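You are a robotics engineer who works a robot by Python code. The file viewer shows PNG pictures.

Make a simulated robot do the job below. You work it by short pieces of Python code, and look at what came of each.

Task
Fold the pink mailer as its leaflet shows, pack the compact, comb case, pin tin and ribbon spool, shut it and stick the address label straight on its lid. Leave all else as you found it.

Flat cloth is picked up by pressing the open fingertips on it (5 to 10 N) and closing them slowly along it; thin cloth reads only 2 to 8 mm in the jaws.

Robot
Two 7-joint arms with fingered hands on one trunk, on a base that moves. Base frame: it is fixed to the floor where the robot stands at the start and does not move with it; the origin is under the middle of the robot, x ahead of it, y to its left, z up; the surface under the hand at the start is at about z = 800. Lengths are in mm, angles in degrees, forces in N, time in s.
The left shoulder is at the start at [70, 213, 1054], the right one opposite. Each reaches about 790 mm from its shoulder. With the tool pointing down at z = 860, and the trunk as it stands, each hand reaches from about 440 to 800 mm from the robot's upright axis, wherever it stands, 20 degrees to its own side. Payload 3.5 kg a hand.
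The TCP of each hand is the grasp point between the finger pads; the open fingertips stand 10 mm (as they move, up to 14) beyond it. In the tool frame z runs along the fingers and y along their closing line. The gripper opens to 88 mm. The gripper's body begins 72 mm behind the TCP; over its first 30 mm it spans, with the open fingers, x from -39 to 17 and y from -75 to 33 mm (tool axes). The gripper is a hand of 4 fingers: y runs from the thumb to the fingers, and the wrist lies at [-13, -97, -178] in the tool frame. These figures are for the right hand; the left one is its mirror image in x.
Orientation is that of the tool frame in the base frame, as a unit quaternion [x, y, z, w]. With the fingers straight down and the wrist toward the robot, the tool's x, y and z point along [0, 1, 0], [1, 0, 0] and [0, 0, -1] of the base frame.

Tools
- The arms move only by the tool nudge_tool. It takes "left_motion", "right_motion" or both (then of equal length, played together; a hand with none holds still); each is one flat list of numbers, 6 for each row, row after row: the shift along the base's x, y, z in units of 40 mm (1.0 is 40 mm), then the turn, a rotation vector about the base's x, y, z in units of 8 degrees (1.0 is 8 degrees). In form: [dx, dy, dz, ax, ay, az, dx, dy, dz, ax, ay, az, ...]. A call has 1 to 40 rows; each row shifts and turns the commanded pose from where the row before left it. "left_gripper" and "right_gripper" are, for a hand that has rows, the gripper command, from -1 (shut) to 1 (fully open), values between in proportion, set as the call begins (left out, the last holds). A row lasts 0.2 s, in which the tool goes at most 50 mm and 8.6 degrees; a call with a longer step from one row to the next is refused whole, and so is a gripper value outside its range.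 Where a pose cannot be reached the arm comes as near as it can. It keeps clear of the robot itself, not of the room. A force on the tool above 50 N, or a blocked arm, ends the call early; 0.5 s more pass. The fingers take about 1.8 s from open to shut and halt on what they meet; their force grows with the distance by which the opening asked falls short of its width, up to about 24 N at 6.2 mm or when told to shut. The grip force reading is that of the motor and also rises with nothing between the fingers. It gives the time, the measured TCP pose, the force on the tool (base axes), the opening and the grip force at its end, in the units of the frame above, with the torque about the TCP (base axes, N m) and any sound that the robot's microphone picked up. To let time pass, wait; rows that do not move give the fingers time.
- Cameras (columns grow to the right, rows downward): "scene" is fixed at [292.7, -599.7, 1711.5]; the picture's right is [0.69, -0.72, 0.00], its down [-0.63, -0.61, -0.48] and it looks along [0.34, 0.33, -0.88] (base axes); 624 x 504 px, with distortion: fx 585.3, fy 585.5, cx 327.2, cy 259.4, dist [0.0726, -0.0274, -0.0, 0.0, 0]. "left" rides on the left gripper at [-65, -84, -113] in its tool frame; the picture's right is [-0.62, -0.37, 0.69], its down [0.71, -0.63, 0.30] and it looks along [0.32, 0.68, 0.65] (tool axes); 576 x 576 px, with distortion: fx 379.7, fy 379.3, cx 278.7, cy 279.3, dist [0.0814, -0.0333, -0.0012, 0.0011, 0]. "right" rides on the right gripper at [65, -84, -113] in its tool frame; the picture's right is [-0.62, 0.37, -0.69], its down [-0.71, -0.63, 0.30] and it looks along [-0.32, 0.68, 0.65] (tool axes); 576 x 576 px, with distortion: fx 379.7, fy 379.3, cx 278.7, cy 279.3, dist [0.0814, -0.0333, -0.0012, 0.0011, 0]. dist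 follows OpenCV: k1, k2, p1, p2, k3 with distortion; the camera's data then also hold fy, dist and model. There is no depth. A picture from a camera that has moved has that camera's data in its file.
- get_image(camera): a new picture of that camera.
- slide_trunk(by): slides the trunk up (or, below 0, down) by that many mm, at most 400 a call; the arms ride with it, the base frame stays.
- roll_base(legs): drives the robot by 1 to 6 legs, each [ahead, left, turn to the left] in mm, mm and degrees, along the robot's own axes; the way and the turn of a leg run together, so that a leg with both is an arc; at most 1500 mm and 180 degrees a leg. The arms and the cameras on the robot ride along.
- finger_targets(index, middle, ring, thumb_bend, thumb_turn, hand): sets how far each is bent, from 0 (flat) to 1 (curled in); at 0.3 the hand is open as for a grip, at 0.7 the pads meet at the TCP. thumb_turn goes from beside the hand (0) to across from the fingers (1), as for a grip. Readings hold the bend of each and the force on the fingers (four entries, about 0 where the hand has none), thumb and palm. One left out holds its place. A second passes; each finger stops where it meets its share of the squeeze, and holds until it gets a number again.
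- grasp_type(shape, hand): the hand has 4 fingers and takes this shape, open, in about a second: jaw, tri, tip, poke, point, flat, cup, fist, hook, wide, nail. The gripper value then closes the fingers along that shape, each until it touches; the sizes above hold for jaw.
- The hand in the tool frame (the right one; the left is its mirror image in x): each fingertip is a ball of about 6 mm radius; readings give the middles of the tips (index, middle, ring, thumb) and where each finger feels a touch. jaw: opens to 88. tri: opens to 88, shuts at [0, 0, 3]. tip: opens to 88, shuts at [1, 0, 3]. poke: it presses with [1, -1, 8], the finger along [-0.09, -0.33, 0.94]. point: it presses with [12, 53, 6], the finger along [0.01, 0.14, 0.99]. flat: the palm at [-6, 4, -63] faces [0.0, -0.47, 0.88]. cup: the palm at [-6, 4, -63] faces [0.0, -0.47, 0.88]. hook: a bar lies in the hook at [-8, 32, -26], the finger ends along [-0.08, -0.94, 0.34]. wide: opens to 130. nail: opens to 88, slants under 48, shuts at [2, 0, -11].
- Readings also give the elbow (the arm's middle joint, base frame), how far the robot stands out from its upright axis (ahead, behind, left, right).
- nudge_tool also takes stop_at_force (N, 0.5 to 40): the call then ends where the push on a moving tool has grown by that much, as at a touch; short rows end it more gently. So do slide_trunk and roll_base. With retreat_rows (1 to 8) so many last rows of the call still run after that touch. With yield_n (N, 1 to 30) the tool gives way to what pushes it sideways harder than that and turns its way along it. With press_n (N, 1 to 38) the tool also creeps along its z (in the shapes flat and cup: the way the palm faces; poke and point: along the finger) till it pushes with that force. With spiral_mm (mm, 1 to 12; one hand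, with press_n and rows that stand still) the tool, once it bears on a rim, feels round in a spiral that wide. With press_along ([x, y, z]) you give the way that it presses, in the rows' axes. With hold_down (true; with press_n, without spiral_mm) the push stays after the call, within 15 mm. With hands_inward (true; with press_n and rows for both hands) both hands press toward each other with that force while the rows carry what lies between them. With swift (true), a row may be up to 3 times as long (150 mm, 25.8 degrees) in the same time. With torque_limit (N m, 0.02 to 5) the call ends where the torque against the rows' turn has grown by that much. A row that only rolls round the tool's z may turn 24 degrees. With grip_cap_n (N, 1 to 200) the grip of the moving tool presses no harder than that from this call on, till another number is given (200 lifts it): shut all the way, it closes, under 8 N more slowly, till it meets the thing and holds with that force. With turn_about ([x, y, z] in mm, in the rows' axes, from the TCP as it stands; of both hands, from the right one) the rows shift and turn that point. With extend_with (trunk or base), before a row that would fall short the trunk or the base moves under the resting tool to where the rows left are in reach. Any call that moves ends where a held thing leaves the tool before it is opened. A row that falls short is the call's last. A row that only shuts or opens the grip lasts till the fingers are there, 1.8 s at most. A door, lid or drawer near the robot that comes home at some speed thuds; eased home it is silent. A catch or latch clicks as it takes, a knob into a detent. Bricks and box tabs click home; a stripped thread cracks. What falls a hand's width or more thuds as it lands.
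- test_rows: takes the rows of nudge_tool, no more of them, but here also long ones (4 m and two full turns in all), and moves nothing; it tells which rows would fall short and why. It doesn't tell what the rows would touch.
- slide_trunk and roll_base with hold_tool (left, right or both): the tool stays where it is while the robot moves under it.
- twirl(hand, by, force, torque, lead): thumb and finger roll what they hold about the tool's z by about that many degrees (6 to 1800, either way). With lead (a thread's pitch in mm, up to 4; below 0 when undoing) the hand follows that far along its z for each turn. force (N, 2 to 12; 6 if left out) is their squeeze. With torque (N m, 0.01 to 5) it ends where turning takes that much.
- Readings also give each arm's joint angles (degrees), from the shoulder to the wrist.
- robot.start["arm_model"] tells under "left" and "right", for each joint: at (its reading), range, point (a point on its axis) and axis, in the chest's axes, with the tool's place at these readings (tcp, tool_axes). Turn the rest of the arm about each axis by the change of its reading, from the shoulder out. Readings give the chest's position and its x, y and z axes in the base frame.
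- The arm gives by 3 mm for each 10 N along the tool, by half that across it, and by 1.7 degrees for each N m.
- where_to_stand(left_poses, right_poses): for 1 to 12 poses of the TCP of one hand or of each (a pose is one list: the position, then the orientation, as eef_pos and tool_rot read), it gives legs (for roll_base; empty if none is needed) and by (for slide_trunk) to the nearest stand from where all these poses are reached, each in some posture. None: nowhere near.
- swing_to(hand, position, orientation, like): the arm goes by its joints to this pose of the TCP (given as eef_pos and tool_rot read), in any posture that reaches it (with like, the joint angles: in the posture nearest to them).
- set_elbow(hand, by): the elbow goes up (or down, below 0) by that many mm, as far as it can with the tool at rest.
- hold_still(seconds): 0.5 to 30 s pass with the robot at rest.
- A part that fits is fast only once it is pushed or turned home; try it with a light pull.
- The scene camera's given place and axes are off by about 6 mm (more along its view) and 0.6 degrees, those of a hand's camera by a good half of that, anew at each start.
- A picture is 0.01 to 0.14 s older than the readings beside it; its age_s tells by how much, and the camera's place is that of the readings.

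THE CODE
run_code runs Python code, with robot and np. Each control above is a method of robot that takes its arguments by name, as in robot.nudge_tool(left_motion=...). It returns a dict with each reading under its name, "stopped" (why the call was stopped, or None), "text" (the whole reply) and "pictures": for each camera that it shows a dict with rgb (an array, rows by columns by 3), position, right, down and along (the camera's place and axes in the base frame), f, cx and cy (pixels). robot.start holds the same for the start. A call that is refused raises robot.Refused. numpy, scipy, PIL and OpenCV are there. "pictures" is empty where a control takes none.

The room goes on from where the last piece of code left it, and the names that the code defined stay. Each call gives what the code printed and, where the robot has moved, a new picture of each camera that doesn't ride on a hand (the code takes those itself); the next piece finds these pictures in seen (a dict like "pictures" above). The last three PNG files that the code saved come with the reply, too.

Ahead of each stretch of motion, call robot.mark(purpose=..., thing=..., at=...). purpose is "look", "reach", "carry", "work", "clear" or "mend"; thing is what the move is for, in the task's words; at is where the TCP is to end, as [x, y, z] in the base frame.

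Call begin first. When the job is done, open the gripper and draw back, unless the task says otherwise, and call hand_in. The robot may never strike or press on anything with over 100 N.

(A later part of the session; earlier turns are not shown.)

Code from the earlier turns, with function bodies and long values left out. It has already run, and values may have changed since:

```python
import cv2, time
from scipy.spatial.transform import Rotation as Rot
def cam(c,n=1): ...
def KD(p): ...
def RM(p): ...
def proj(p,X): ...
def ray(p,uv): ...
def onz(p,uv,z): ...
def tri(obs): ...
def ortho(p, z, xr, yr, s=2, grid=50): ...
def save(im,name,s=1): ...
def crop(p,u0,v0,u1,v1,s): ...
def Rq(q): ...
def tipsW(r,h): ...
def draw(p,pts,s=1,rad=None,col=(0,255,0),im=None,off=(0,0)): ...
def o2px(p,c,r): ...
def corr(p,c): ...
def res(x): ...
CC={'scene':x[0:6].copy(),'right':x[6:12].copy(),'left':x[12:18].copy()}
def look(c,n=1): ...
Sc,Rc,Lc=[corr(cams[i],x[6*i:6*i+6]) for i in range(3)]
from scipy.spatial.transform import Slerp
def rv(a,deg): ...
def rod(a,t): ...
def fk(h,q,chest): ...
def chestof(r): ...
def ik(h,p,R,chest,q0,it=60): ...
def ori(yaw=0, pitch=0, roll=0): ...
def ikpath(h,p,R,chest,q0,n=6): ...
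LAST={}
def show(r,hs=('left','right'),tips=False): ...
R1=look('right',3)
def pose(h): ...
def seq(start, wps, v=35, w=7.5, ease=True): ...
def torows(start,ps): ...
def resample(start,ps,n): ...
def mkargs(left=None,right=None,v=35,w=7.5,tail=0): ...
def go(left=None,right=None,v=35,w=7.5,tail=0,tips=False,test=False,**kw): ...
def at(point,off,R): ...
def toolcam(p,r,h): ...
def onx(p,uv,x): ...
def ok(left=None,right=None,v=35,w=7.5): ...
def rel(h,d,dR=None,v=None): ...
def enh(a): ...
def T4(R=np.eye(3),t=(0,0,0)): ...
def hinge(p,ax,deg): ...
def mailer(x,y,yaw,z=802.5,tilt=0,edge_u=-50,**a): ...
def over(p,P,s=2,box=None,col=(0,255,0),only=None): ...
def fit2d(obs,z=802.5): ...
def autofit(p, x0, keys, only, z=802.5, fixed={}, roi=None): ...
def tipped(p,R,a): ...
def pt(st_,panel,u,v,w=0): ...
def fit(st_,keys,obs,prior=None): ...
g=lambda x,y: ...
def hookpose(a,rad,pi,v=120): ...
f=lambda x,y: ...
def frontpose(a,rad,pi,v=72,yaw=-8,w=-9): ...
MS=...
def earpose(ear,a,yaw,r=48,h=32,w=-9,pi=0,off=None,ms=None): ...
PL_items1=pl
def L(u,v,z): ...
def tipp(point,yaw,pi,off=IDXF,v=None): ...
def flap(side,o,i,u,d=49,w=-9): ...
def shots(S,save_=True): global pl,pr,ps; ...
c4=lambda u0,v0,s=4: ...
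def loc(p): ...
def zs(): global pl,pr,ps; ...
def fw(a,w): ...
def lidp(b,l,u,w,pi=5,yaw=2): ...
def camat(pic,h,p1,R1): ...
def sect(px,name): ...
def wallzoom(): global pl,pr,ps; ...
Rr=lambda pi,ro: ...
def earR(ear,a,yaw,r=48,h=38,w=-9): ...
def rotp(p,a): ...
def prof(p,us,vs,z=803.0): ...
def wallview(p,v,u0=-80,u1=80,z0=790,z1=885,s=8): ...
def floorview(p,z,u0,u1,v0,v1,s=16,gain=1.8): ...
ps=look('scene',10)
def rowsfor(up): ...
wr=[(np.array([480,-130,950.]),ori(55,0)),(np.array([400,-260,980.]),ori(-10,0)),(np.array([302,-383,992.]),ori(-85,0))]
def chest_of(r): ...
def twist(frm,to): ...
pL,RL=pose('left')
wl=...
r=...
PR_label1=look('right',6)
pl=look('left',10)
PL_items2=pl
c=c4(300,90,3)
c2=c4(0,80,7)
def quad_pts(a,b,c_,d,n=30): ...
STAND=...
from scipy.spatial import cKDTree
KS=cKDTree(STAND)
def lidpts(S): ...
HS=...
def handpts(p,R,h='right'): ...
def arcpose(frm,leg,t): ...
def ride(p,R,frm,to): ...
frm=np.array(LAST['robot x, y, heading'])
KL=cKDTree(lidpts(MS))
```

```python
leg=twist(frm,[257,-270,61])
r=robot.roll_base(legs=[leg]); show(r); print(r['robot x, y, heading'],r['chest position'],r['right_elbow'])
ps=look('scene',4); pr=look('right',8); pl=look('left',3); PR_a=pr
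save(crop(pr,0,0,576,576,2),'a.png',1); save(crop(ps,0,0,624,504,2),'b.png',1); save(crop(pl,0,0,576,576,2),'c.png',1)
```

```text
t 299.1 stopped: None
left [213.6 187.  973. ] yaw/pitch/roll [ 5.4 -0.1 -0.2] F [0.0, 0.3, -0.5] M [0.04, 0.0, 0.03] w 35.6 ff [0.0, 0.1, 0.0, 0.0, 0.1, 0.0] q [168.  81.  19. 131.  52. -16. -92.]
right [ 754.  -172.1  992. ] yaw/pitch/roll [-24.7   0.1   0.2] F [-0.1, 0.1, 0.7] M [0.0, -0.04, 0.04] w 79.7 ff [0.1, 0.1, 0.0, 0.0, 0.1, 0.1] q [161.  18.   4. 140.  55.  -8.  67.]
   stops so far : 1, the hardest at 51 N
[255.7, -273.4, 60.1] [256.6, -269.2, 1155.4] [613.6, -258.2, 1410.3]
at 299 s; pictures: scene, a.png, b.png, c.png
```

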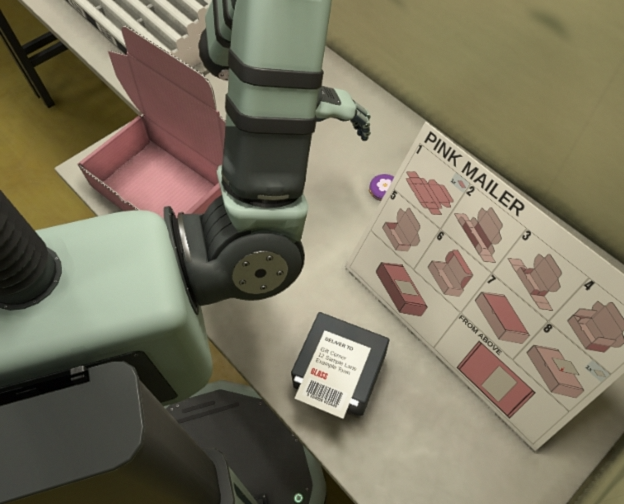

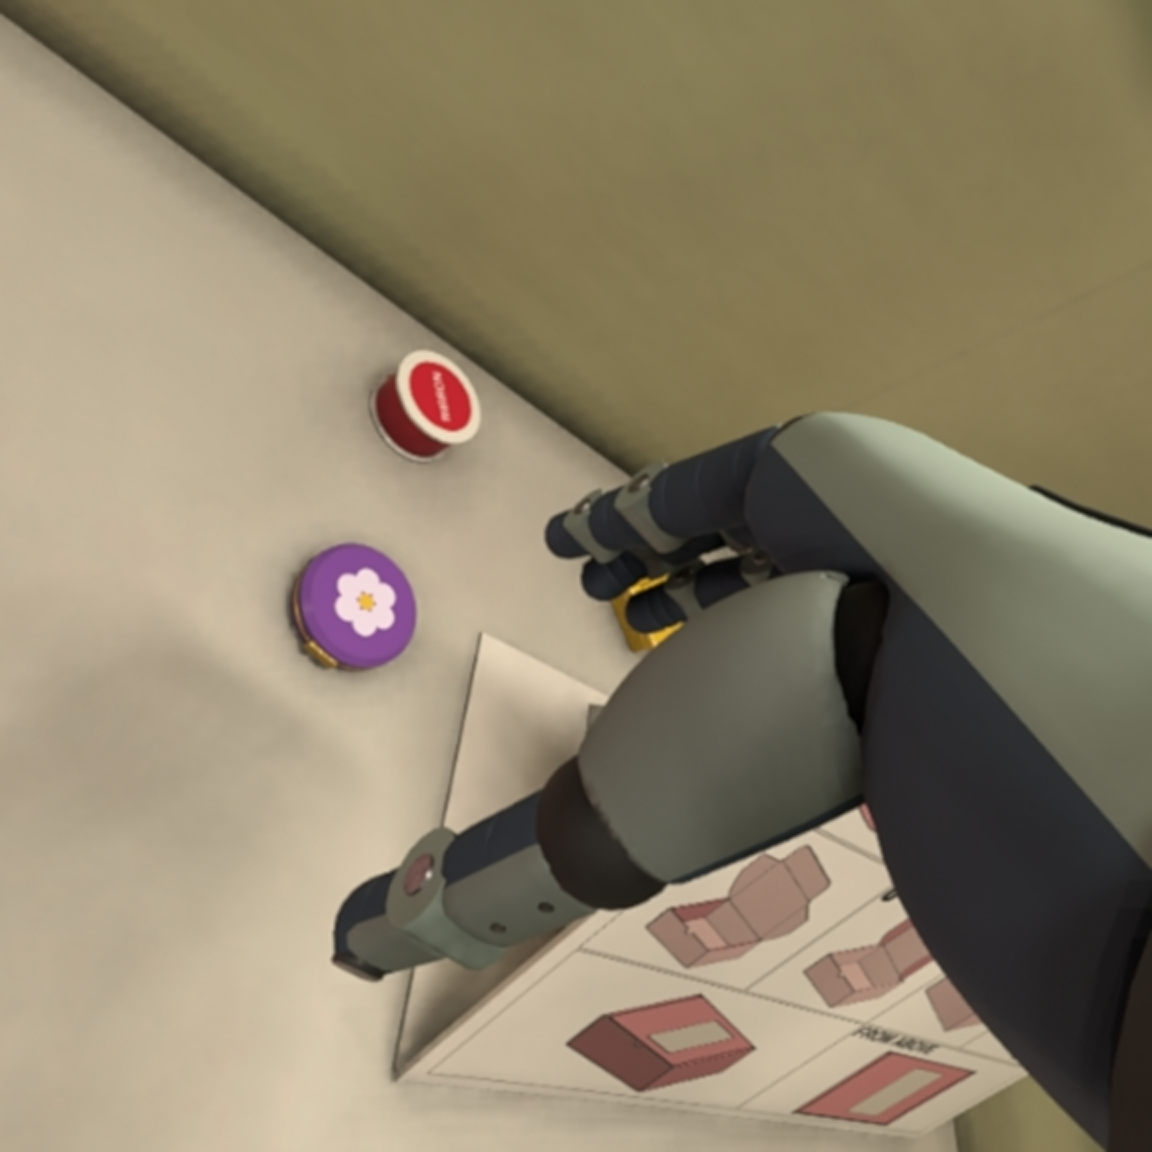

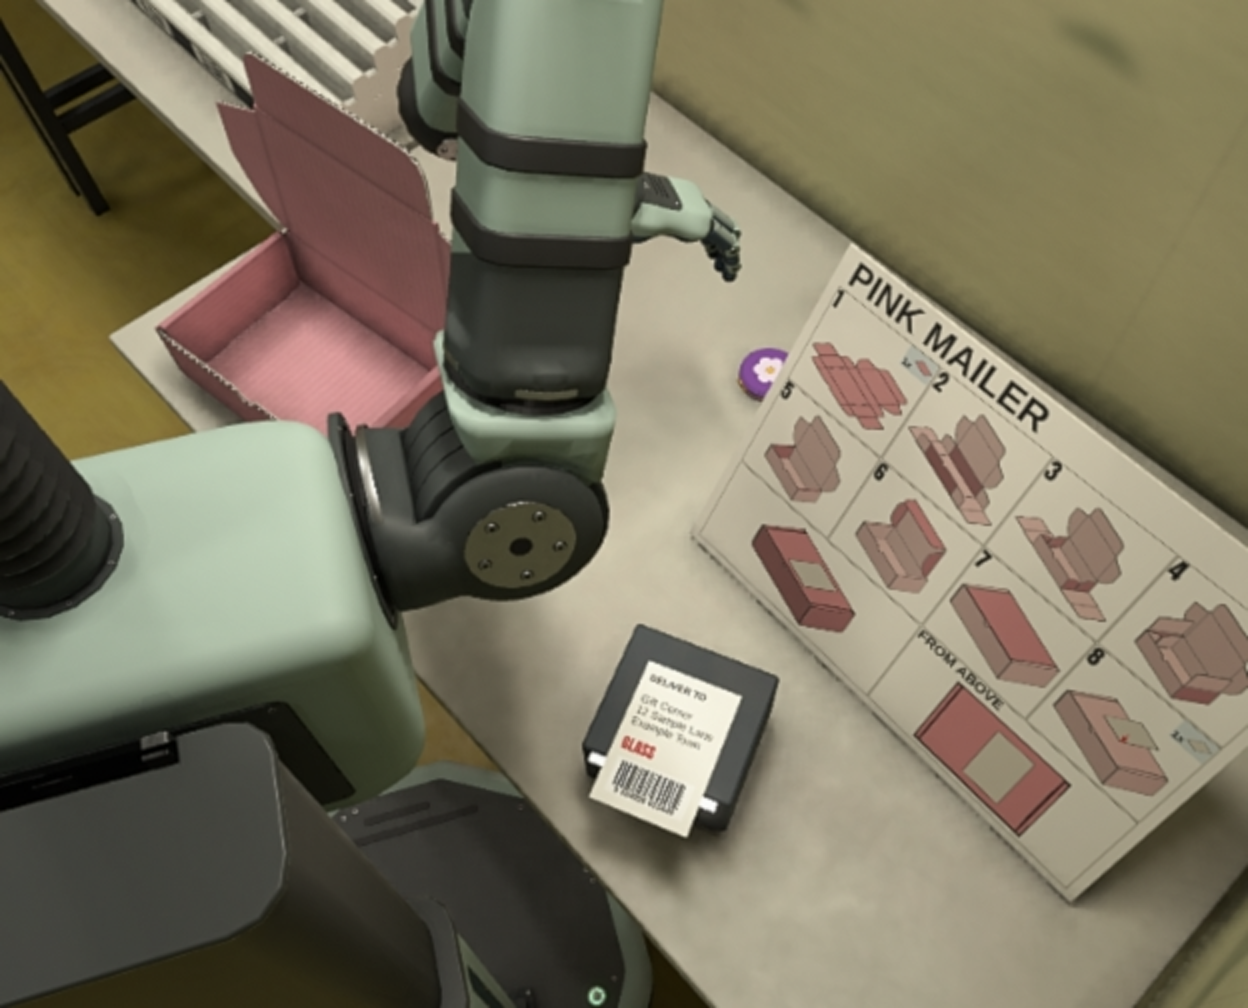

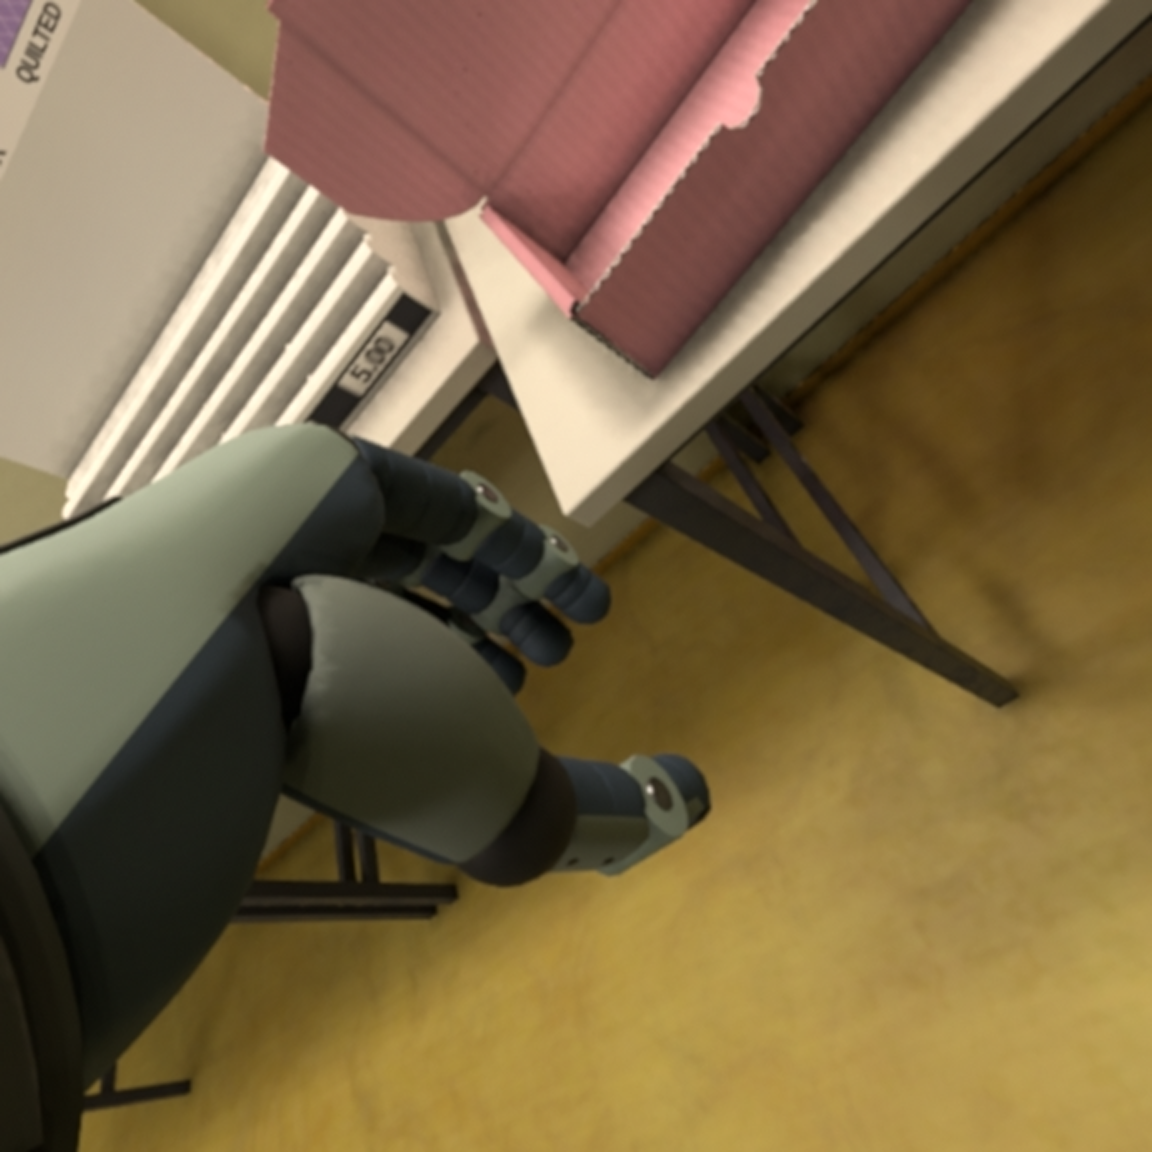

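```python
print(onz(pr,[g(395,1078),g(482,632)],801).round(1))
R1c=corr(R1,CC['right'])
c2=c4(0,80,7); c3=c4(300,90,3)
print('compact top',tri([(pr,[g(366,601)]),(R1c,[g(457,550)]),(Rc,[g(602,349)]),(ps,[c3(256,285)]),(PL_items1,[c2(474,722)])]))
print('spool top',tri([(pr,[g(439,396)]),(R1c,[g(586,422)]),(Rc,[g(681,279)]),(PL_items1,[c2(183,1058)])]))
def circ(im,p,ctr,rad,box,s,col=(0,255,0)):
    t=np.linspace(0,2*np.pi,60); q=np.c_[ctr[0]+rad*np.cos(t),ctr[1]+rad*np.sin(t),np.full(60,ctr[2])]
    uv=(proj(p,q)+.5-box[:2])*s; cv2.polylines(im,[np.round(uv*4).astype(np.int32)],True,col,1,cv2.LINE_AA,2)
box=np.array([130,160,260,350]); im=crop(pr,*box,6).copy()
Xc=tri([(pr,[g(366,601)]),(R1c,[g(457,550)]),(Rc,[g(602,349)]),(ps,[c3(256,285)]),(PL_items1,[c2(474,722)])])[0]
Xs=tri([(pr,[g(439,396)]),(R1c,[g(586,422)]),(Rc,[g(681,279)]),(PL_items1,[c2(183,1058)])])[0]
circ(im,pr,[Xc[0],Xc[1],Xc[2]-4],29,box,6); circ(im,pr,[Xc[0],Xc[1],803],29,box,6); circ(im,pr,Xs,24,box,6); circ(im,pr,[Xs[0],Xs[1],801],24,box,6)
save(im,'a.png',1); print('far edge',onz(pr,[g(5,15),g(300,235),g(630,472)],800).round())
```

```text
[[ 672.  -289.1  801. ]
 [ 864.1 -301.6  801. ]]
compact top (array([ 847.07, -225.26,  815.41]), [1.2403654463117866, 3.0664131232778575, 3.4471685095978373, 0.5587958600239451, 1.6756082549535445])
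spool top (array([ 967.05, -237.51,  825.88]), [2.172396168386229, 3.7079317615676324, 2.8379823504474078, 1.2451908409978385])
far edge [[1044.  -22.  800.]
 [1037. -155.  800.]
 [1030. -414.  800.]]
at 299 s; pictures: a.png
```

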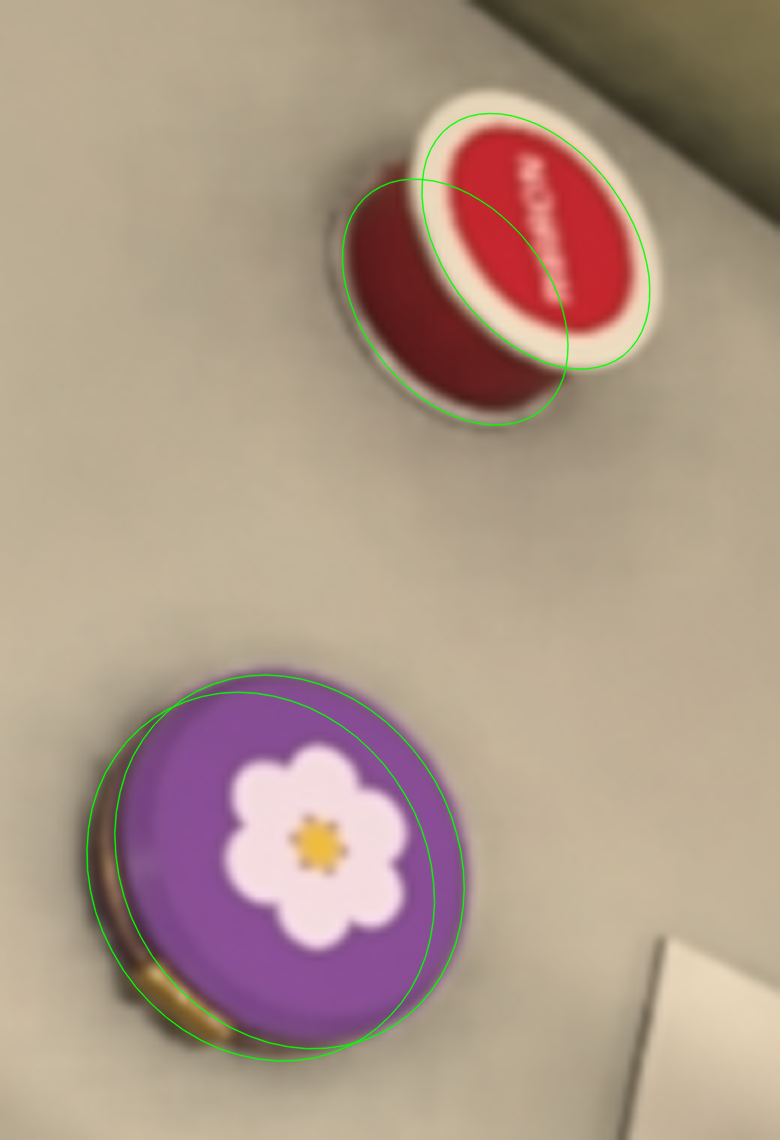

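```python
def wall_d(X): return np.minimum(1044+0.036*(X[:,1]+22)-X[:,0], X[:,1]+777+0.055*(X[:,0]-404))
def check(wps,h='right',q0=None,chest=None,p0=None,S=None,step=35,verbose=False):
    chest=chest or chest_of(LAST); q=np.array(q0 if q0 is not None else LAST[h+'_joint angles'],float); KL=cKDTree(lidpts(S or MS))
    cur=p0 or pose(h); out=[]
    for wi,w_ in enumerate(wps):
        n=max(1,int(max(np.linalg.norm(w_[0]-cur[0])/step,np.degrees(Rot.from_matrix(w_[1]@cur[1].T).magnitude())/10)+0.99)); sl=Slerp([0,1],Rot.from_matrix([cur[1],w_[1]])); m=[1e9]*5; em=0
        for t in np.linspace(0,1,n+1)[1:]:
            p=cur[0]+(w_[0]-cur[0])*t; R=sl(t).as_matrix(); q,ep,er,pts=ik(h,p,R,chest,q); em=max(em,ep)
            X,rr=handpts(p,R,h); A=np.vstack([np.linspace(pts[1],pts[3],10),np.linspace(pts[3],pts[5],12)]); ra=np.r_[np.full(10,58.),np.linspace(58,44,12)]
            v=[(KS.query(X)[0]-rr).min(),(KS.query(A)[0]-ra).min(),(KL.query(X)[0]-rr).min(),(KL.query(A)[0]-ra).min(),min((wall_d(X)-rr).min(),(wall_d(A)-ra).min())]
            m=np.minimum(m,v)
        print(wi,w_[0].round(),'stand hand/arm',m[:2].round(),'lid hand/arm',m[2:4].round(),'wall',m[4].round(),'ikerr',round(em),'q',q.round(),'elbow',pts[3].round()); cur=w_[:2]
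    return q
Rc_=ori(-28,0); gC=at([847,-225,812],[-3,0,0],Rc_)
pickC=[(gC+[-18,10,85],Rc_),(gC+[0,0,30],Rc_,25),(gC,Rc_,12)]
def boxpose(u,v,z,yaw,pi=0,roll=0,off=(-3,0,0)):
    R=ori(yaw+MS['yaw'],pi,roll); return (at(L(u,v,z),off,R),R)
carryC=[(gC+[0,0,40],Rc_,20),(np.array([780,-185,915.]),ori(-10,0)),(np.array([670,-160,925.]),ori(30,0)),(np.array([580,-100,925.]),ori(65,0)),boxpose(10,0,915,82,0,-3),boxpose(32,52,885,85,0,-6),boxpose(34,54,816,85,0,-6)+(18,)]
q=check(pickC+carryC); print(ok(right=pickC),ori(90,0,-6)@np.array([-13,-97,-178]))
```

```text
0 [ 830. -212.  897.] stand hand/arm [60. 97.] lid hand/arm [ 73. 113.] wall 155.0 ikerr 0 q [143.  31.  -8. 127.  50.  11.  59.] elbow [ 696. -242. 1339.]
1 [ 848. -222.  842.] stand hand/arm [51. 69.] lid hand/arm [107. 109.] wall 137.0 ikerr 0 q [131.  35.  -8. 120.  46.  17.  58.] elbow [ 723. -230. 1293.]
2 [ 848. -222.  812.] stand hand/arm [36. 65.] lid hand/arm [104. 106.] wall 137.0 ikerr 0 q [124.  36.  -6. 117.  45.  19.  59.] elbow [ 732. -218. 1266.]
3 [ 848. -222.  852.] stand hand/arm [45. 67.] lid hand/arm [106. 107.] wall 137.0 ikerr 0 q [134.  35.  -9. 121.  47.  16.  57.] elbow [ 720. -235. 1301.]
4 [ 780. -185.  915.] stand hand/arm [60. 88.] lid hand/arm [52. 98.] wall 159.0 ikerr 0 q [147.  27.  -4. 140.  49.  20.  55.] elbow [ 673. -239. 1363.]
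5 [ 670. -160.  925.] stand hand/arm [ 77. 105.] lid hand/arm [ 35. 102.] wall 214.0 ikerr 46 q [132.  67.  47. 143.  83.  18.  11.] elbow [ 760. -349. 1232.]
6 [ 580. -100.  925.] stand hand/arm [150.  64.] lid hand/arm [-2. 77.] wall 206.0 ikerr 51 q [ 96.  60.  91. 143.  83.  17. -13.] elbow [ 769. -285. 1174.]
7 [556.  71. 915.] stand hand/arm [232.  79.] lid hand/arm [19. 35.] wall 215.0 ikerr 35 q [ 91.  40.  91. 126.  72.  32. -37.] elbow [ 741. -186. 1160.]
8 [573. 125. 885.] stand hand/arm [330. 111.] lid hand/arm [17. -8.] wall 244.0 ikerr 0 q [ 86.  35.  89. 111.  62.  33. -55.] elbow [ 730. -167. 1138.]
9 [575. 127. 816.] stand hand/arm [325. 101.] lid hand/arm [  9. -19.] wall 251.0 ikerr 0 q [ 77.  35.  84. 105.  49.  38. -67.] elbow [ 727. -172. 1098.]
True [ -5.68 -97.   178.38]
at 299 s; pictures: scene
```

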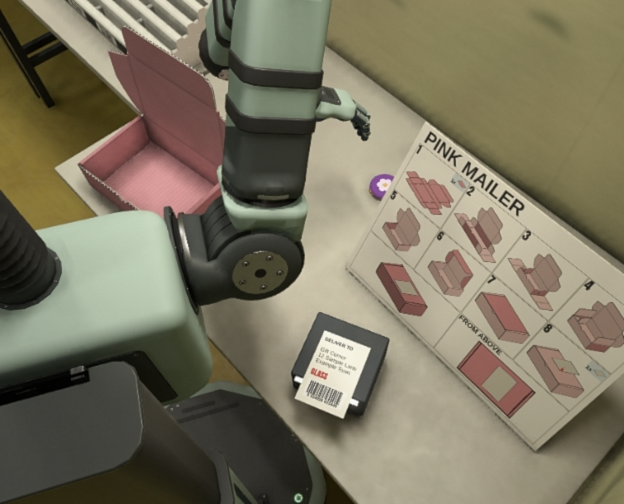

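```python
c5=c4(30,0,6)
for nm,a_,b_ in [('b1',c2(502,443),c5(880,522)),('b2',c2(400,692),c5(785,688)),('t1',c2(432,395),c5(835,478)),('t3',c2(280,658),c5(713,625)),('t2',c2(325,668),c5(738,660))]:
    print(nm,tri([(PL_items1,[a_]),(PL_items2,[b_])]), onz(PL_items2,[b_],800 if nm[0]=='b' else 824).round(), onz(PL_items1,[a_],800 if nm[0]=='b' else 824).round())
save(crop(PR_a,290,270,360,340,12),'a.png',1)
print(onz(PR_a,[g(612,603),g(630,650)],800).round(),onz(PR_a,[g(628,612),g(645,648),g(680,628)],824).round())
ch=chest_of(LAST); ch2=(ch[0]+[0,0,105],ch[1])
qg=check(pickC)
p0=(gC+[0,0,105],Rc_)
for yaw_,u_,v_,roll in ((85,32,54,-6),(5,15,58,0)):
    if yaw_>40: carryC=[(np.array([770,-200,905.]),ori(-15,0)),(np.array([660,-185,900.]),ori(15,0)),(np.array([585,-120,900.]),ori(45,0)),boxpose(5,-30,900,70,0,-3),boxpose(u_-3,v_-2,880,yaw_,0,roll),boxpose(u_,v_,816,yaw_,0,roll)]
    else: carryC=[(np.array([770,-200,905.]),ori(-15,0)),(np.array([660,-185,900.]),ori(0,0)),(np.array([575,-130,900.]),ori(10,0)),boxpose(5,-30,900,yaw_),boxpose(u_-3,v_-2,880,yaw_,0,roll),boxpose(u_,v_,816,yaw_,0,roll)]
    check(carryC,q0=qg,chest=ch2,p0=p0); print()
```

```text
b1 (array([ 892.99, -426.84,  798.43]), [0.5745205236316561, 0.5745205236318645]) [[ 888. -422.  800.]] [[ 890. -420.  800.]]
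b2 (array([ 946.96, -381.01,  798.94]), [0.3280125677567385, 0.3280125677569058]) [[ 944. -378.  800.]] [[ 944. -377.  800.]]
t1 (array([ 894.4 , -433.67,  816.25]), [0.7532088522167107, 0.7532088522166981]) [[ 878. -414.  824.]] [[ 864. -378.  824.]]
t3 (array([ 974.08, -413.79,  819.65]), [0.062345306109423085, 0.062345306109519015]) [[ 962. -402.  824.]] [[ 955. -384.  824.]]
t2 (array([ 953.62, -386.4 ,  814.96]), [0.5231812419509126, 0.5231812419507411]) [[ 931. -365.  824.]] [[ 915. -328.  824.]]
[[ 920. -401.  800.]
 [ 894. -420.  800.]] [[ 903. -390.  824.]
 [ 885. -406.  824.]
 [ 910. -440.  824.]]
0 [ 830. -212.  897.] stand hand/arm [60. 97.] lid hand/arm [ 73. 113.] wall 155.0 ikerr 0 q [143.  31.  -8. 127.  50.  11.  59.] elbow [ 696. -242. 1339.]
1 [ 848. -222.  842.] stand hand/arm [51. 69.] lid hand/arm [107. 109.] wall 137.0 ikerr 0 q [131.  35.  -8. 120.  46.  17.  58.] elbow [ 723. -230. 1293.]
2 [ 848. -222.  812.] stand hand/arm [36. 65.] lid hand/arm [104. 106.] wall 137.0 ikerr 0 q [124.  36.  -6. 117.  45.  19.  59.] elbow [ 732. -218. 1266.]
0 [ 770. -200.  905.] stand hand/arm [ 52. 100.] lid hand/arm [45. 99.] wall 162.0 ikerr 0 q [117.  27.   2. 130.  50.  33.  70.] elbow [ 713. -167. 1355.]
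1 [ 660. -185.  900.] stand hand/arm [ 58. 146.] lid hand/arm [ 29. 103.] wall 241.0 ikerr 13 q [ 94.  11.  18. 143.  83.  53.  99.] elbow [ 662.  -87. 1256.]
2 [ 585. -120.  900.] stand hand/arm [124. 203.] lid hand/arm [ 16. 105.] wall 344.0 ikerr 18 q [ 93. -15.  16. 143.  83.  58.  98.] elbow [ 541.  -28. 1250.]
3 [554.  41. 900.] stand hand/arm [219. 247.] lid hand/arm [ 7. 69.] wall 309.0 ikerr 1 q [106.  17.  37. 124.  35.  47. -14.] elbow [ 674. -105. 1320.]
4 [570. 124. 880.] stand hand/arm [317. 280.] lid hand/arm [19. 22.] wall 307.0 ikerr 0 q [103.  14.  34. 103.  17.  30. -43.] elbow [ 667.  -94. 1304.]
5 [573. 127. 816.] stand hand/arm [326. 263.] lid hand/arm [11. -0.] wall 320.0 ikerr 0 q [ 93.  11.  31.  93.  10.  31. -48.] elbow [ 658.  -84. 1250.]

0 [ 770. -200.  905.] stand hand/arm [ 52. 100.] lid hand/arm [45. 99.] wall 162.0 ikerr 0 q [117.  27.   2. 130.  50.  33.  70.] elbow [ 713. -167. 1355.]
1 [ 660. -185.  900.] stand hand/arm [ 57. 149.] lid hand/arm [22. 98.] wall 241.0 ikerr 5 q [ 97.  13.  24. 143.  83.  39. 107.] elbow [ 667.  -90. 1270.]
2 [ 575. -130.  900.] stand hand/arm [105. 233.] lid hand/arm [ 35. 110.] wall 350.0 ikerr 6 q [ 97. -12.  34. 143.  83.  26. 117.] elbow [ 548.  -29. 1272.]
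3 [556.  44. 900.] stand hand/arm [195. 305.] lid hand/arm [ 17. 121.] wall 407.0 ikerr 0 q [103. -10.  43. 106.  75.  11.  74.] elbow [ 555.  -35. 1307.]
4 [556. 130. 880.] stand hand/arm [355. 332.] lid hand/arm [ 12. 119.] wall 407.0 ikerr 0 q [ 97. -17.  39.  78.  70.   4.  56.] elbow [ 524.  -24. 1274.]
5 [558. 132. 816.] stand hand/arm [402. 330.] lid hand/arm [  4. 108.] wall 407.0 ikerr 0 q [ 86. -20.  33.  65.  66.   5.  53.] elbow [ 509.  -25. 1218.]
at 299 s; pictures: a.png
```

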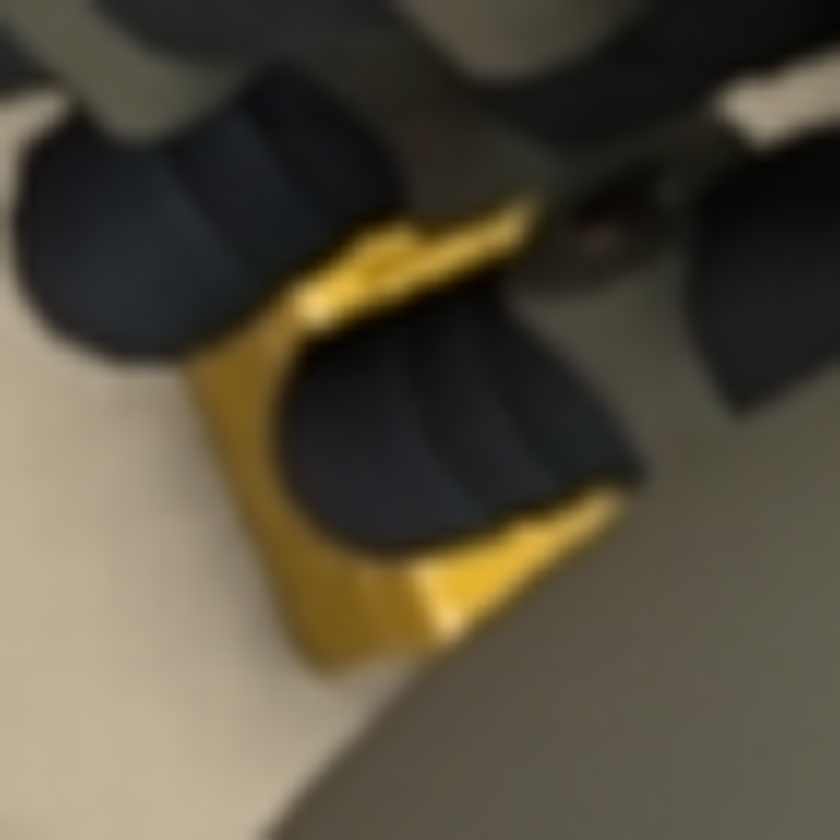

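```python
tg=np.array([[930,-415,815.],[945,-545,815],[850,-400,800],[1025,-600,800],[967,-235,826]])
im=crop(PR_a,0,0,576,576,2).copy()
cands=[((915,-205,880),-70,0),((925,-200,870),-62,0),((930,-215,900),-75,0),((940,-210,870),-60,0),((960,-230,850),-55,0),((900,-200,930),-80,0)]
for k,(p_,y_,pi_) in enumerate(cands):
    cq=camat(PR_a,'right',np.array(p_,float),ori(y_,pi_)); uv=proj(cq,tg)*2; print(k,cq['position'].round(),uv.round().tolist())
    for j in (0,1):
        if np.isfinite(uv[j]).all(): cv2.putText(im,str(k),tuple(uv[j].astype(int)),0,0.9,[(255,255,0),(0,255,255)][j],2)
save(im,'a.png',1)
for y_ in (-45,-55):
    Rs_=ori(y_,0); gS=at([967,-235,815],[-3,0,0],Rs_)
    check([(np.array([850,-180,940.]),ori(-55,0)),(np.array([925,-205,880.]),ori(-70,0)),(gS+[0,0,35],Rs_),(gS,Rs_)]); print()
```

```text
0 [ 945. -107.  993.] [[679.0, 470.0], [767.0, 387.0], [716.0, 645.0], [723.0, 268.0], [355.0, 506.0]]
1 [941. -99. 983.] [[739.0, 537.0], [828.0, 468.0], [765.0, 719.0], [790.0, 352.0], [431.0, 533.0]]
2 [ 968. -120. 1013.] [[632.0, 487.0], [719.0, 386.0], [677.0, 655.0], [671.0, 261.0], [303.0, 590.0]]
3 [ 953. -108.  983.] [[748.0, 588.0], [840.0, 514.0], [772.0, 778.0], [802.0, 393.0], [428.0, 596.0]]
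4 [ 964. -128.  963.] [[799.0, 671.0], [896.0, 590.0], [821.0, 892.0], [854.0, 459.0], [445.0, 677.0]]
5 [ 947. -109. 1043.] [[548.0, 416.0], [637.0, 317.0], [600.0, 571.0], [589.0, 195.0], [216.0, 511.0]]
0 [ 850. -180.  940.] stand hand/arm [ 71. 156.] lid hand/arm [ 82. 108.] wall 149.0 ikerr 0 q [140.  23.  -4. 109.  57. -20.  73.] elbow [ 674. -204. 1345.]
1 [ 925. -205.  880.] stand hand/arm [ 99. 121.] lid hand/arm [150. 150.] wall 61.0 ikerr 0 q [121.  29.  -7.  83.  54. -30.  72.] elbow [ 718. -186. 1265.]
2 [ 969. -233.  850.] stand hand/arm [102.  72.] lid hand/arm [201. 183.] wall 22.0 ikerr 0 q [122.  35. -14.  87.  39. -10.  54.] elbow [ 733. -213. 1259.]
3 [ 969. -233.  815.] stand hand/arm [111.  65.] lid hand/arm [213. 182.] wall 22.0 ikerr 0 q [115.  35. -11.  83.  38.  -9.  56.] elbow [ 740. -206. 1230.]

0 [ 850. -180.  940.] stand hand/arm [ 71. 156.] lid hand/arm [ 82. 108.] wall 149.0 ikerr 0 q [140.  23.  -4. 109.  57. -20.  73.] elbow [ 674. -204. 1345.]
1 [ 925. -205.  880.] stand hand/arm [ 99. 121.] lid hand/arm [150. 150.] wall 61.0 ikerr 0 q [121.  29.  -7.  83.  54. -30.  72.] elbow [ 718. -186. 1265.]
2 [ 969. -233.  850.] stand hand/arm [107.  81.] lid hand/arm [209. 186.] wall 27.0 ikerr 0 q [118.  34. -12.  81.  44. -18.  60.] elbow [ 734. -204. 1246.]
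3 [ 969. -233.  815.] stand hand/arm [114.  74.] lid hand/arm [220. 180.] wall 27.0 ikerr 0 q [112.  35.  -9.  77.  42. -17.  62.] elbow [ 740. -198. 1218.]
at 299 s; pictures: a.png
```

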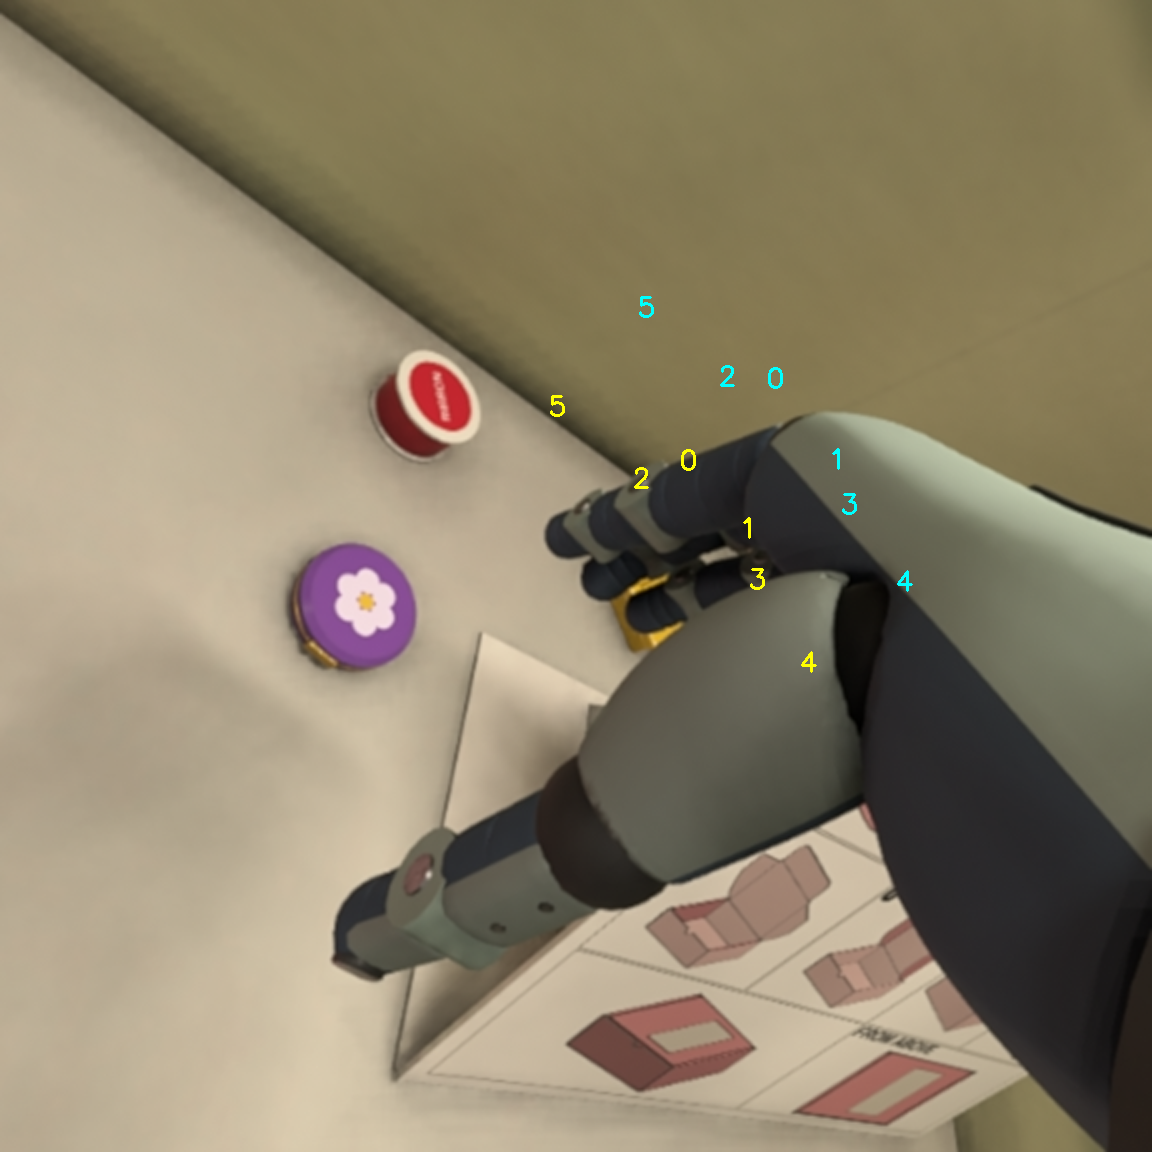

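```python
wv=[(np.array([835,-180,960.]),ori(-52,0)),(np.array([910,-202,925.]),ori(-75,0))]
check(wv)
if ok(right=wv):
    robot.mark(purpose='reach',thing='ribbon spool',at=[969,-233,815])
    r=go(right=wv,v=35,tail=1); print(r['right_elbow'])
pr=look('right',12); PR_b=pr
save(crop(pr,0,0,576,576,2),'a.png',1); save(crop(pr,240,100,400,260,8),'b.png',1)
```

```text
0 [ 835. -180.  960.] stand hand/arm [ 70. 164.] lid hand/arm [ 88. 112.] wall 162.0 ikerr 0 q [145.  22.  -3. 114.  57. -20.  72.] elbow [ 661. -214. 1363.]
1 [ 910. -202.  925.] stand hand/arm [ 84. 141.] lid hand/arm [144. 146.] wall 66.0 ikerr 0 q [128.  27.  -8.  86.  59. -36.  73.] elbow [ 704. -190. 1296.]
t 301.8 stopped: None
left [214.9 186.3 972.6] yaw/pitch/roll [ 5.4 -0.2 -0.2] F [-0.3, 0.1, 0.5] M [-0.03, -0.01, 0.01] w 35.6 ff [0.0, 0.0, 0.1, 0.0, 0.0, 0.0] q [168.  81.  19. 131.  52. -16. -92.]
right [ 911.5 -200.4  925. ] yaw/pitch/roll [-74.8  -0.   -0.1] F [0.3, -0.4, 0.3] M [-0.01, 0.0, 0.04] w 79.7 ff [0.1, 0.0, 0.0, 0.0, 0.0, 0.0] q [129.  26.  -8.  87.  58. -36.  73.]
   right joints allow a turn about the tool's z of : [140.0, -310.0]
   stops so far : 1, the hardest at 51 N
[706.8, -191.6, 1297.5]
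at 302 s; pictures: scene, a.png, b.png
```

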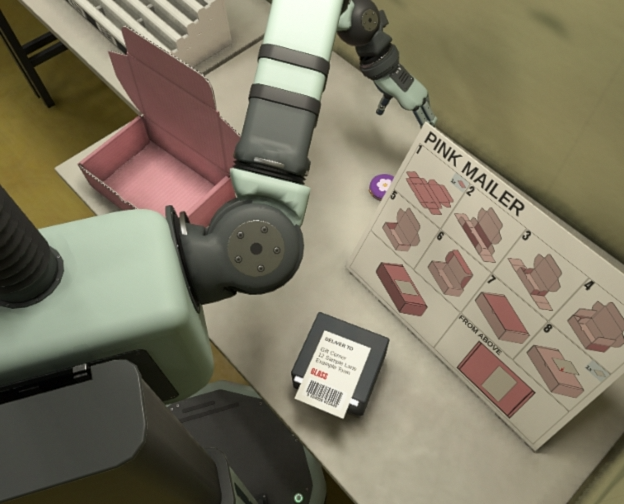

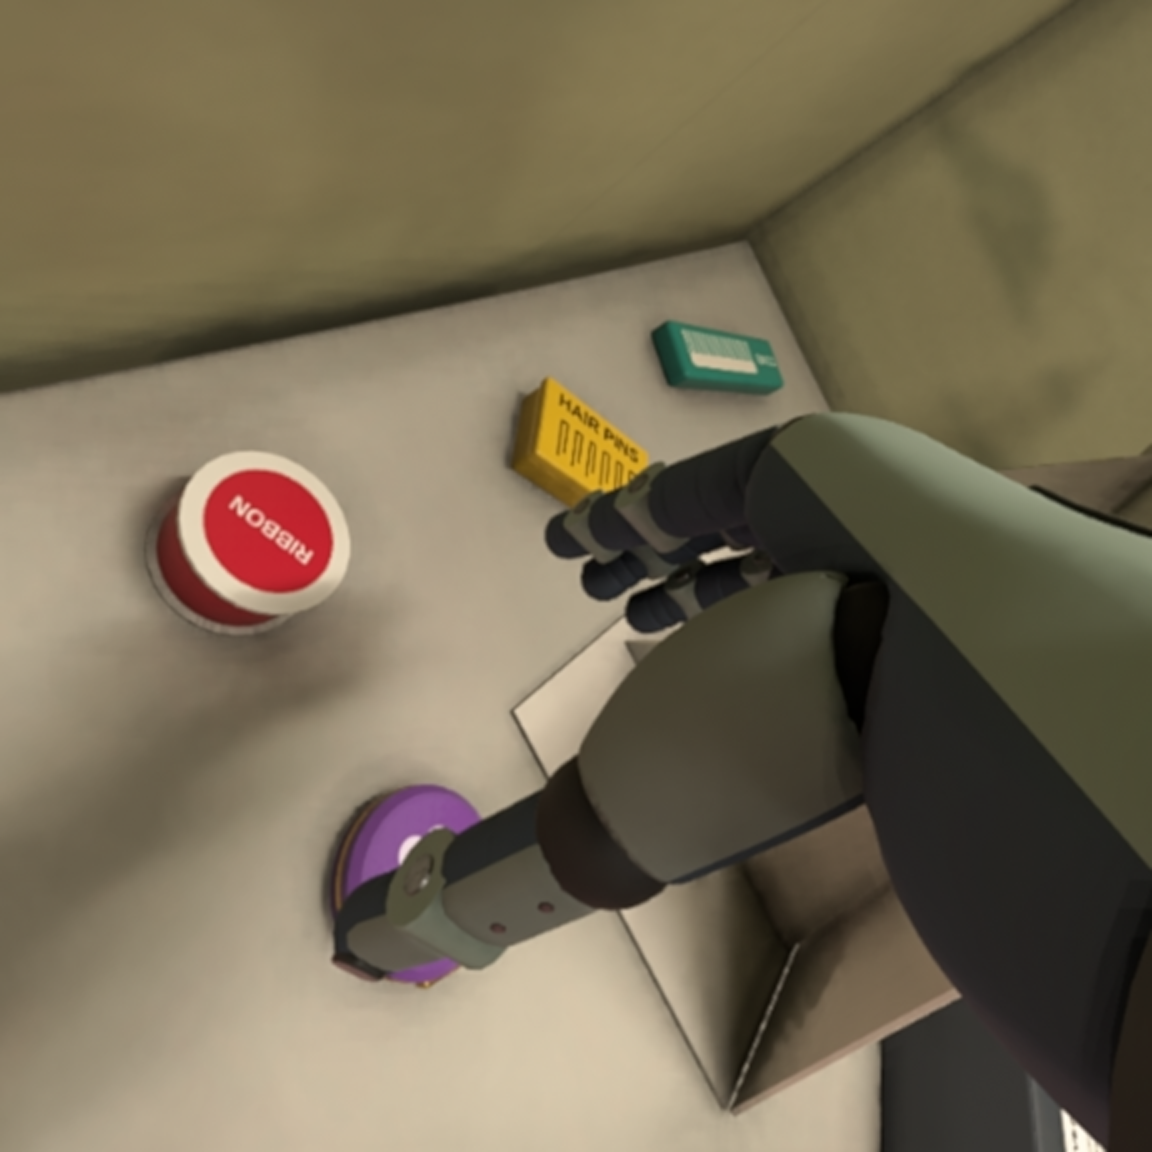

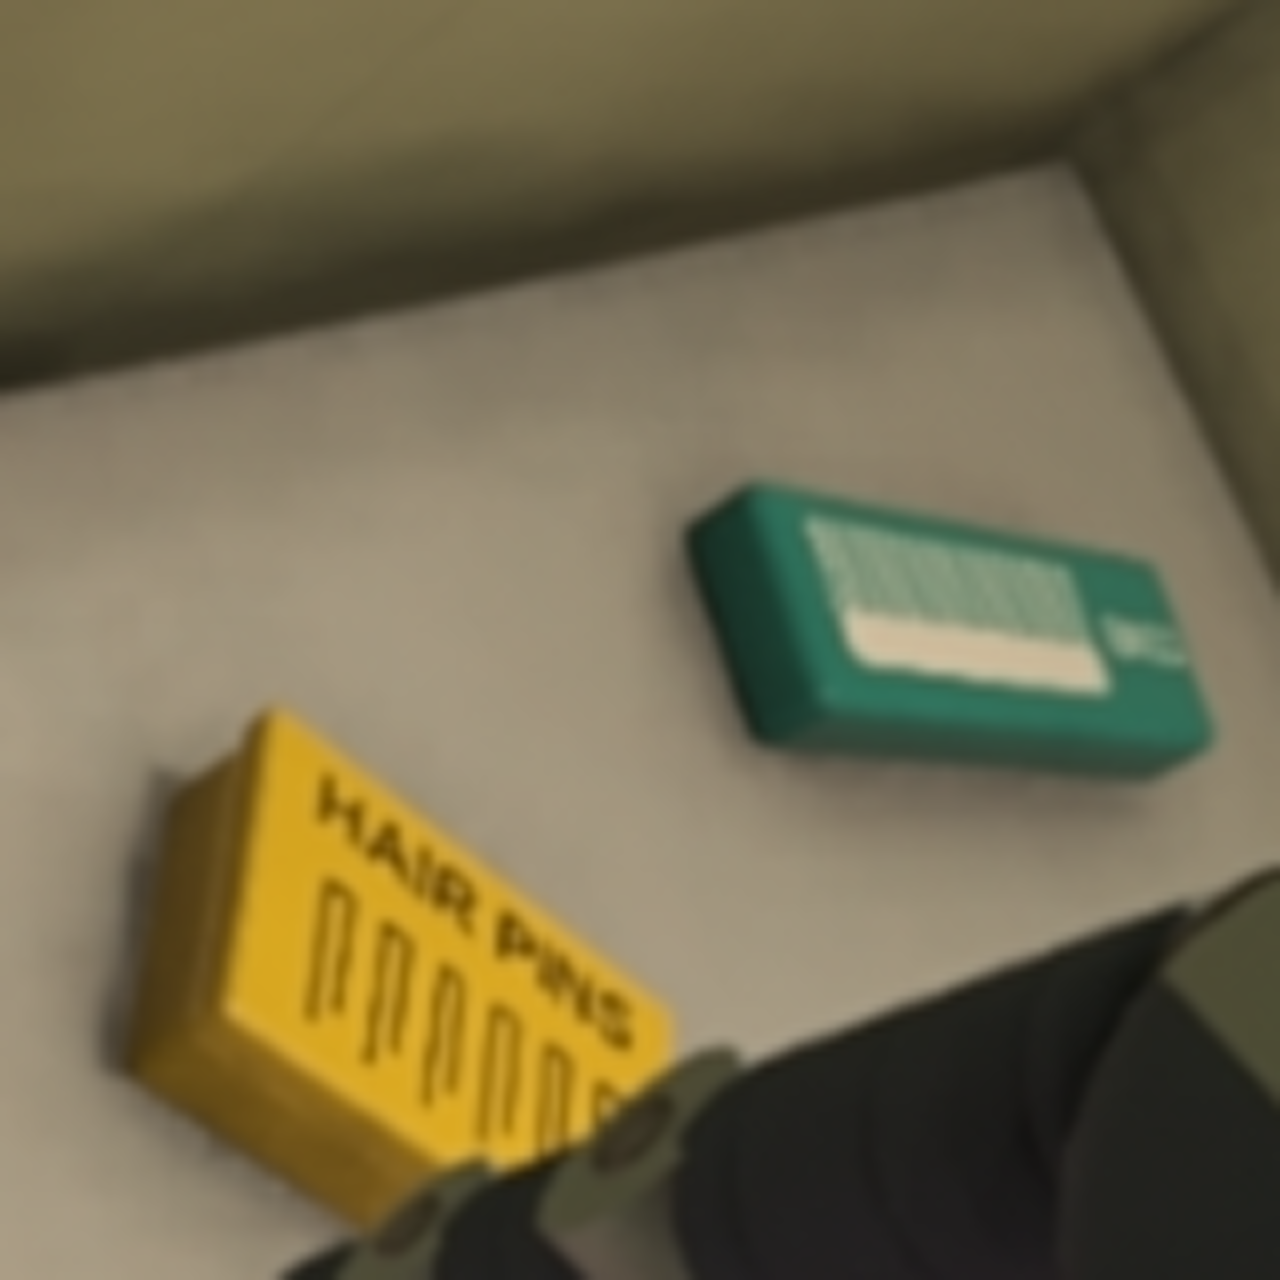

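```python
PS=look('scene',3); PRn=look('right',3)
save(PS['rgb'],'s.png',2); save(PRn['rgb'],'r.png',2)
```

```text
at 302 s; pictures: s.png, r.png
```

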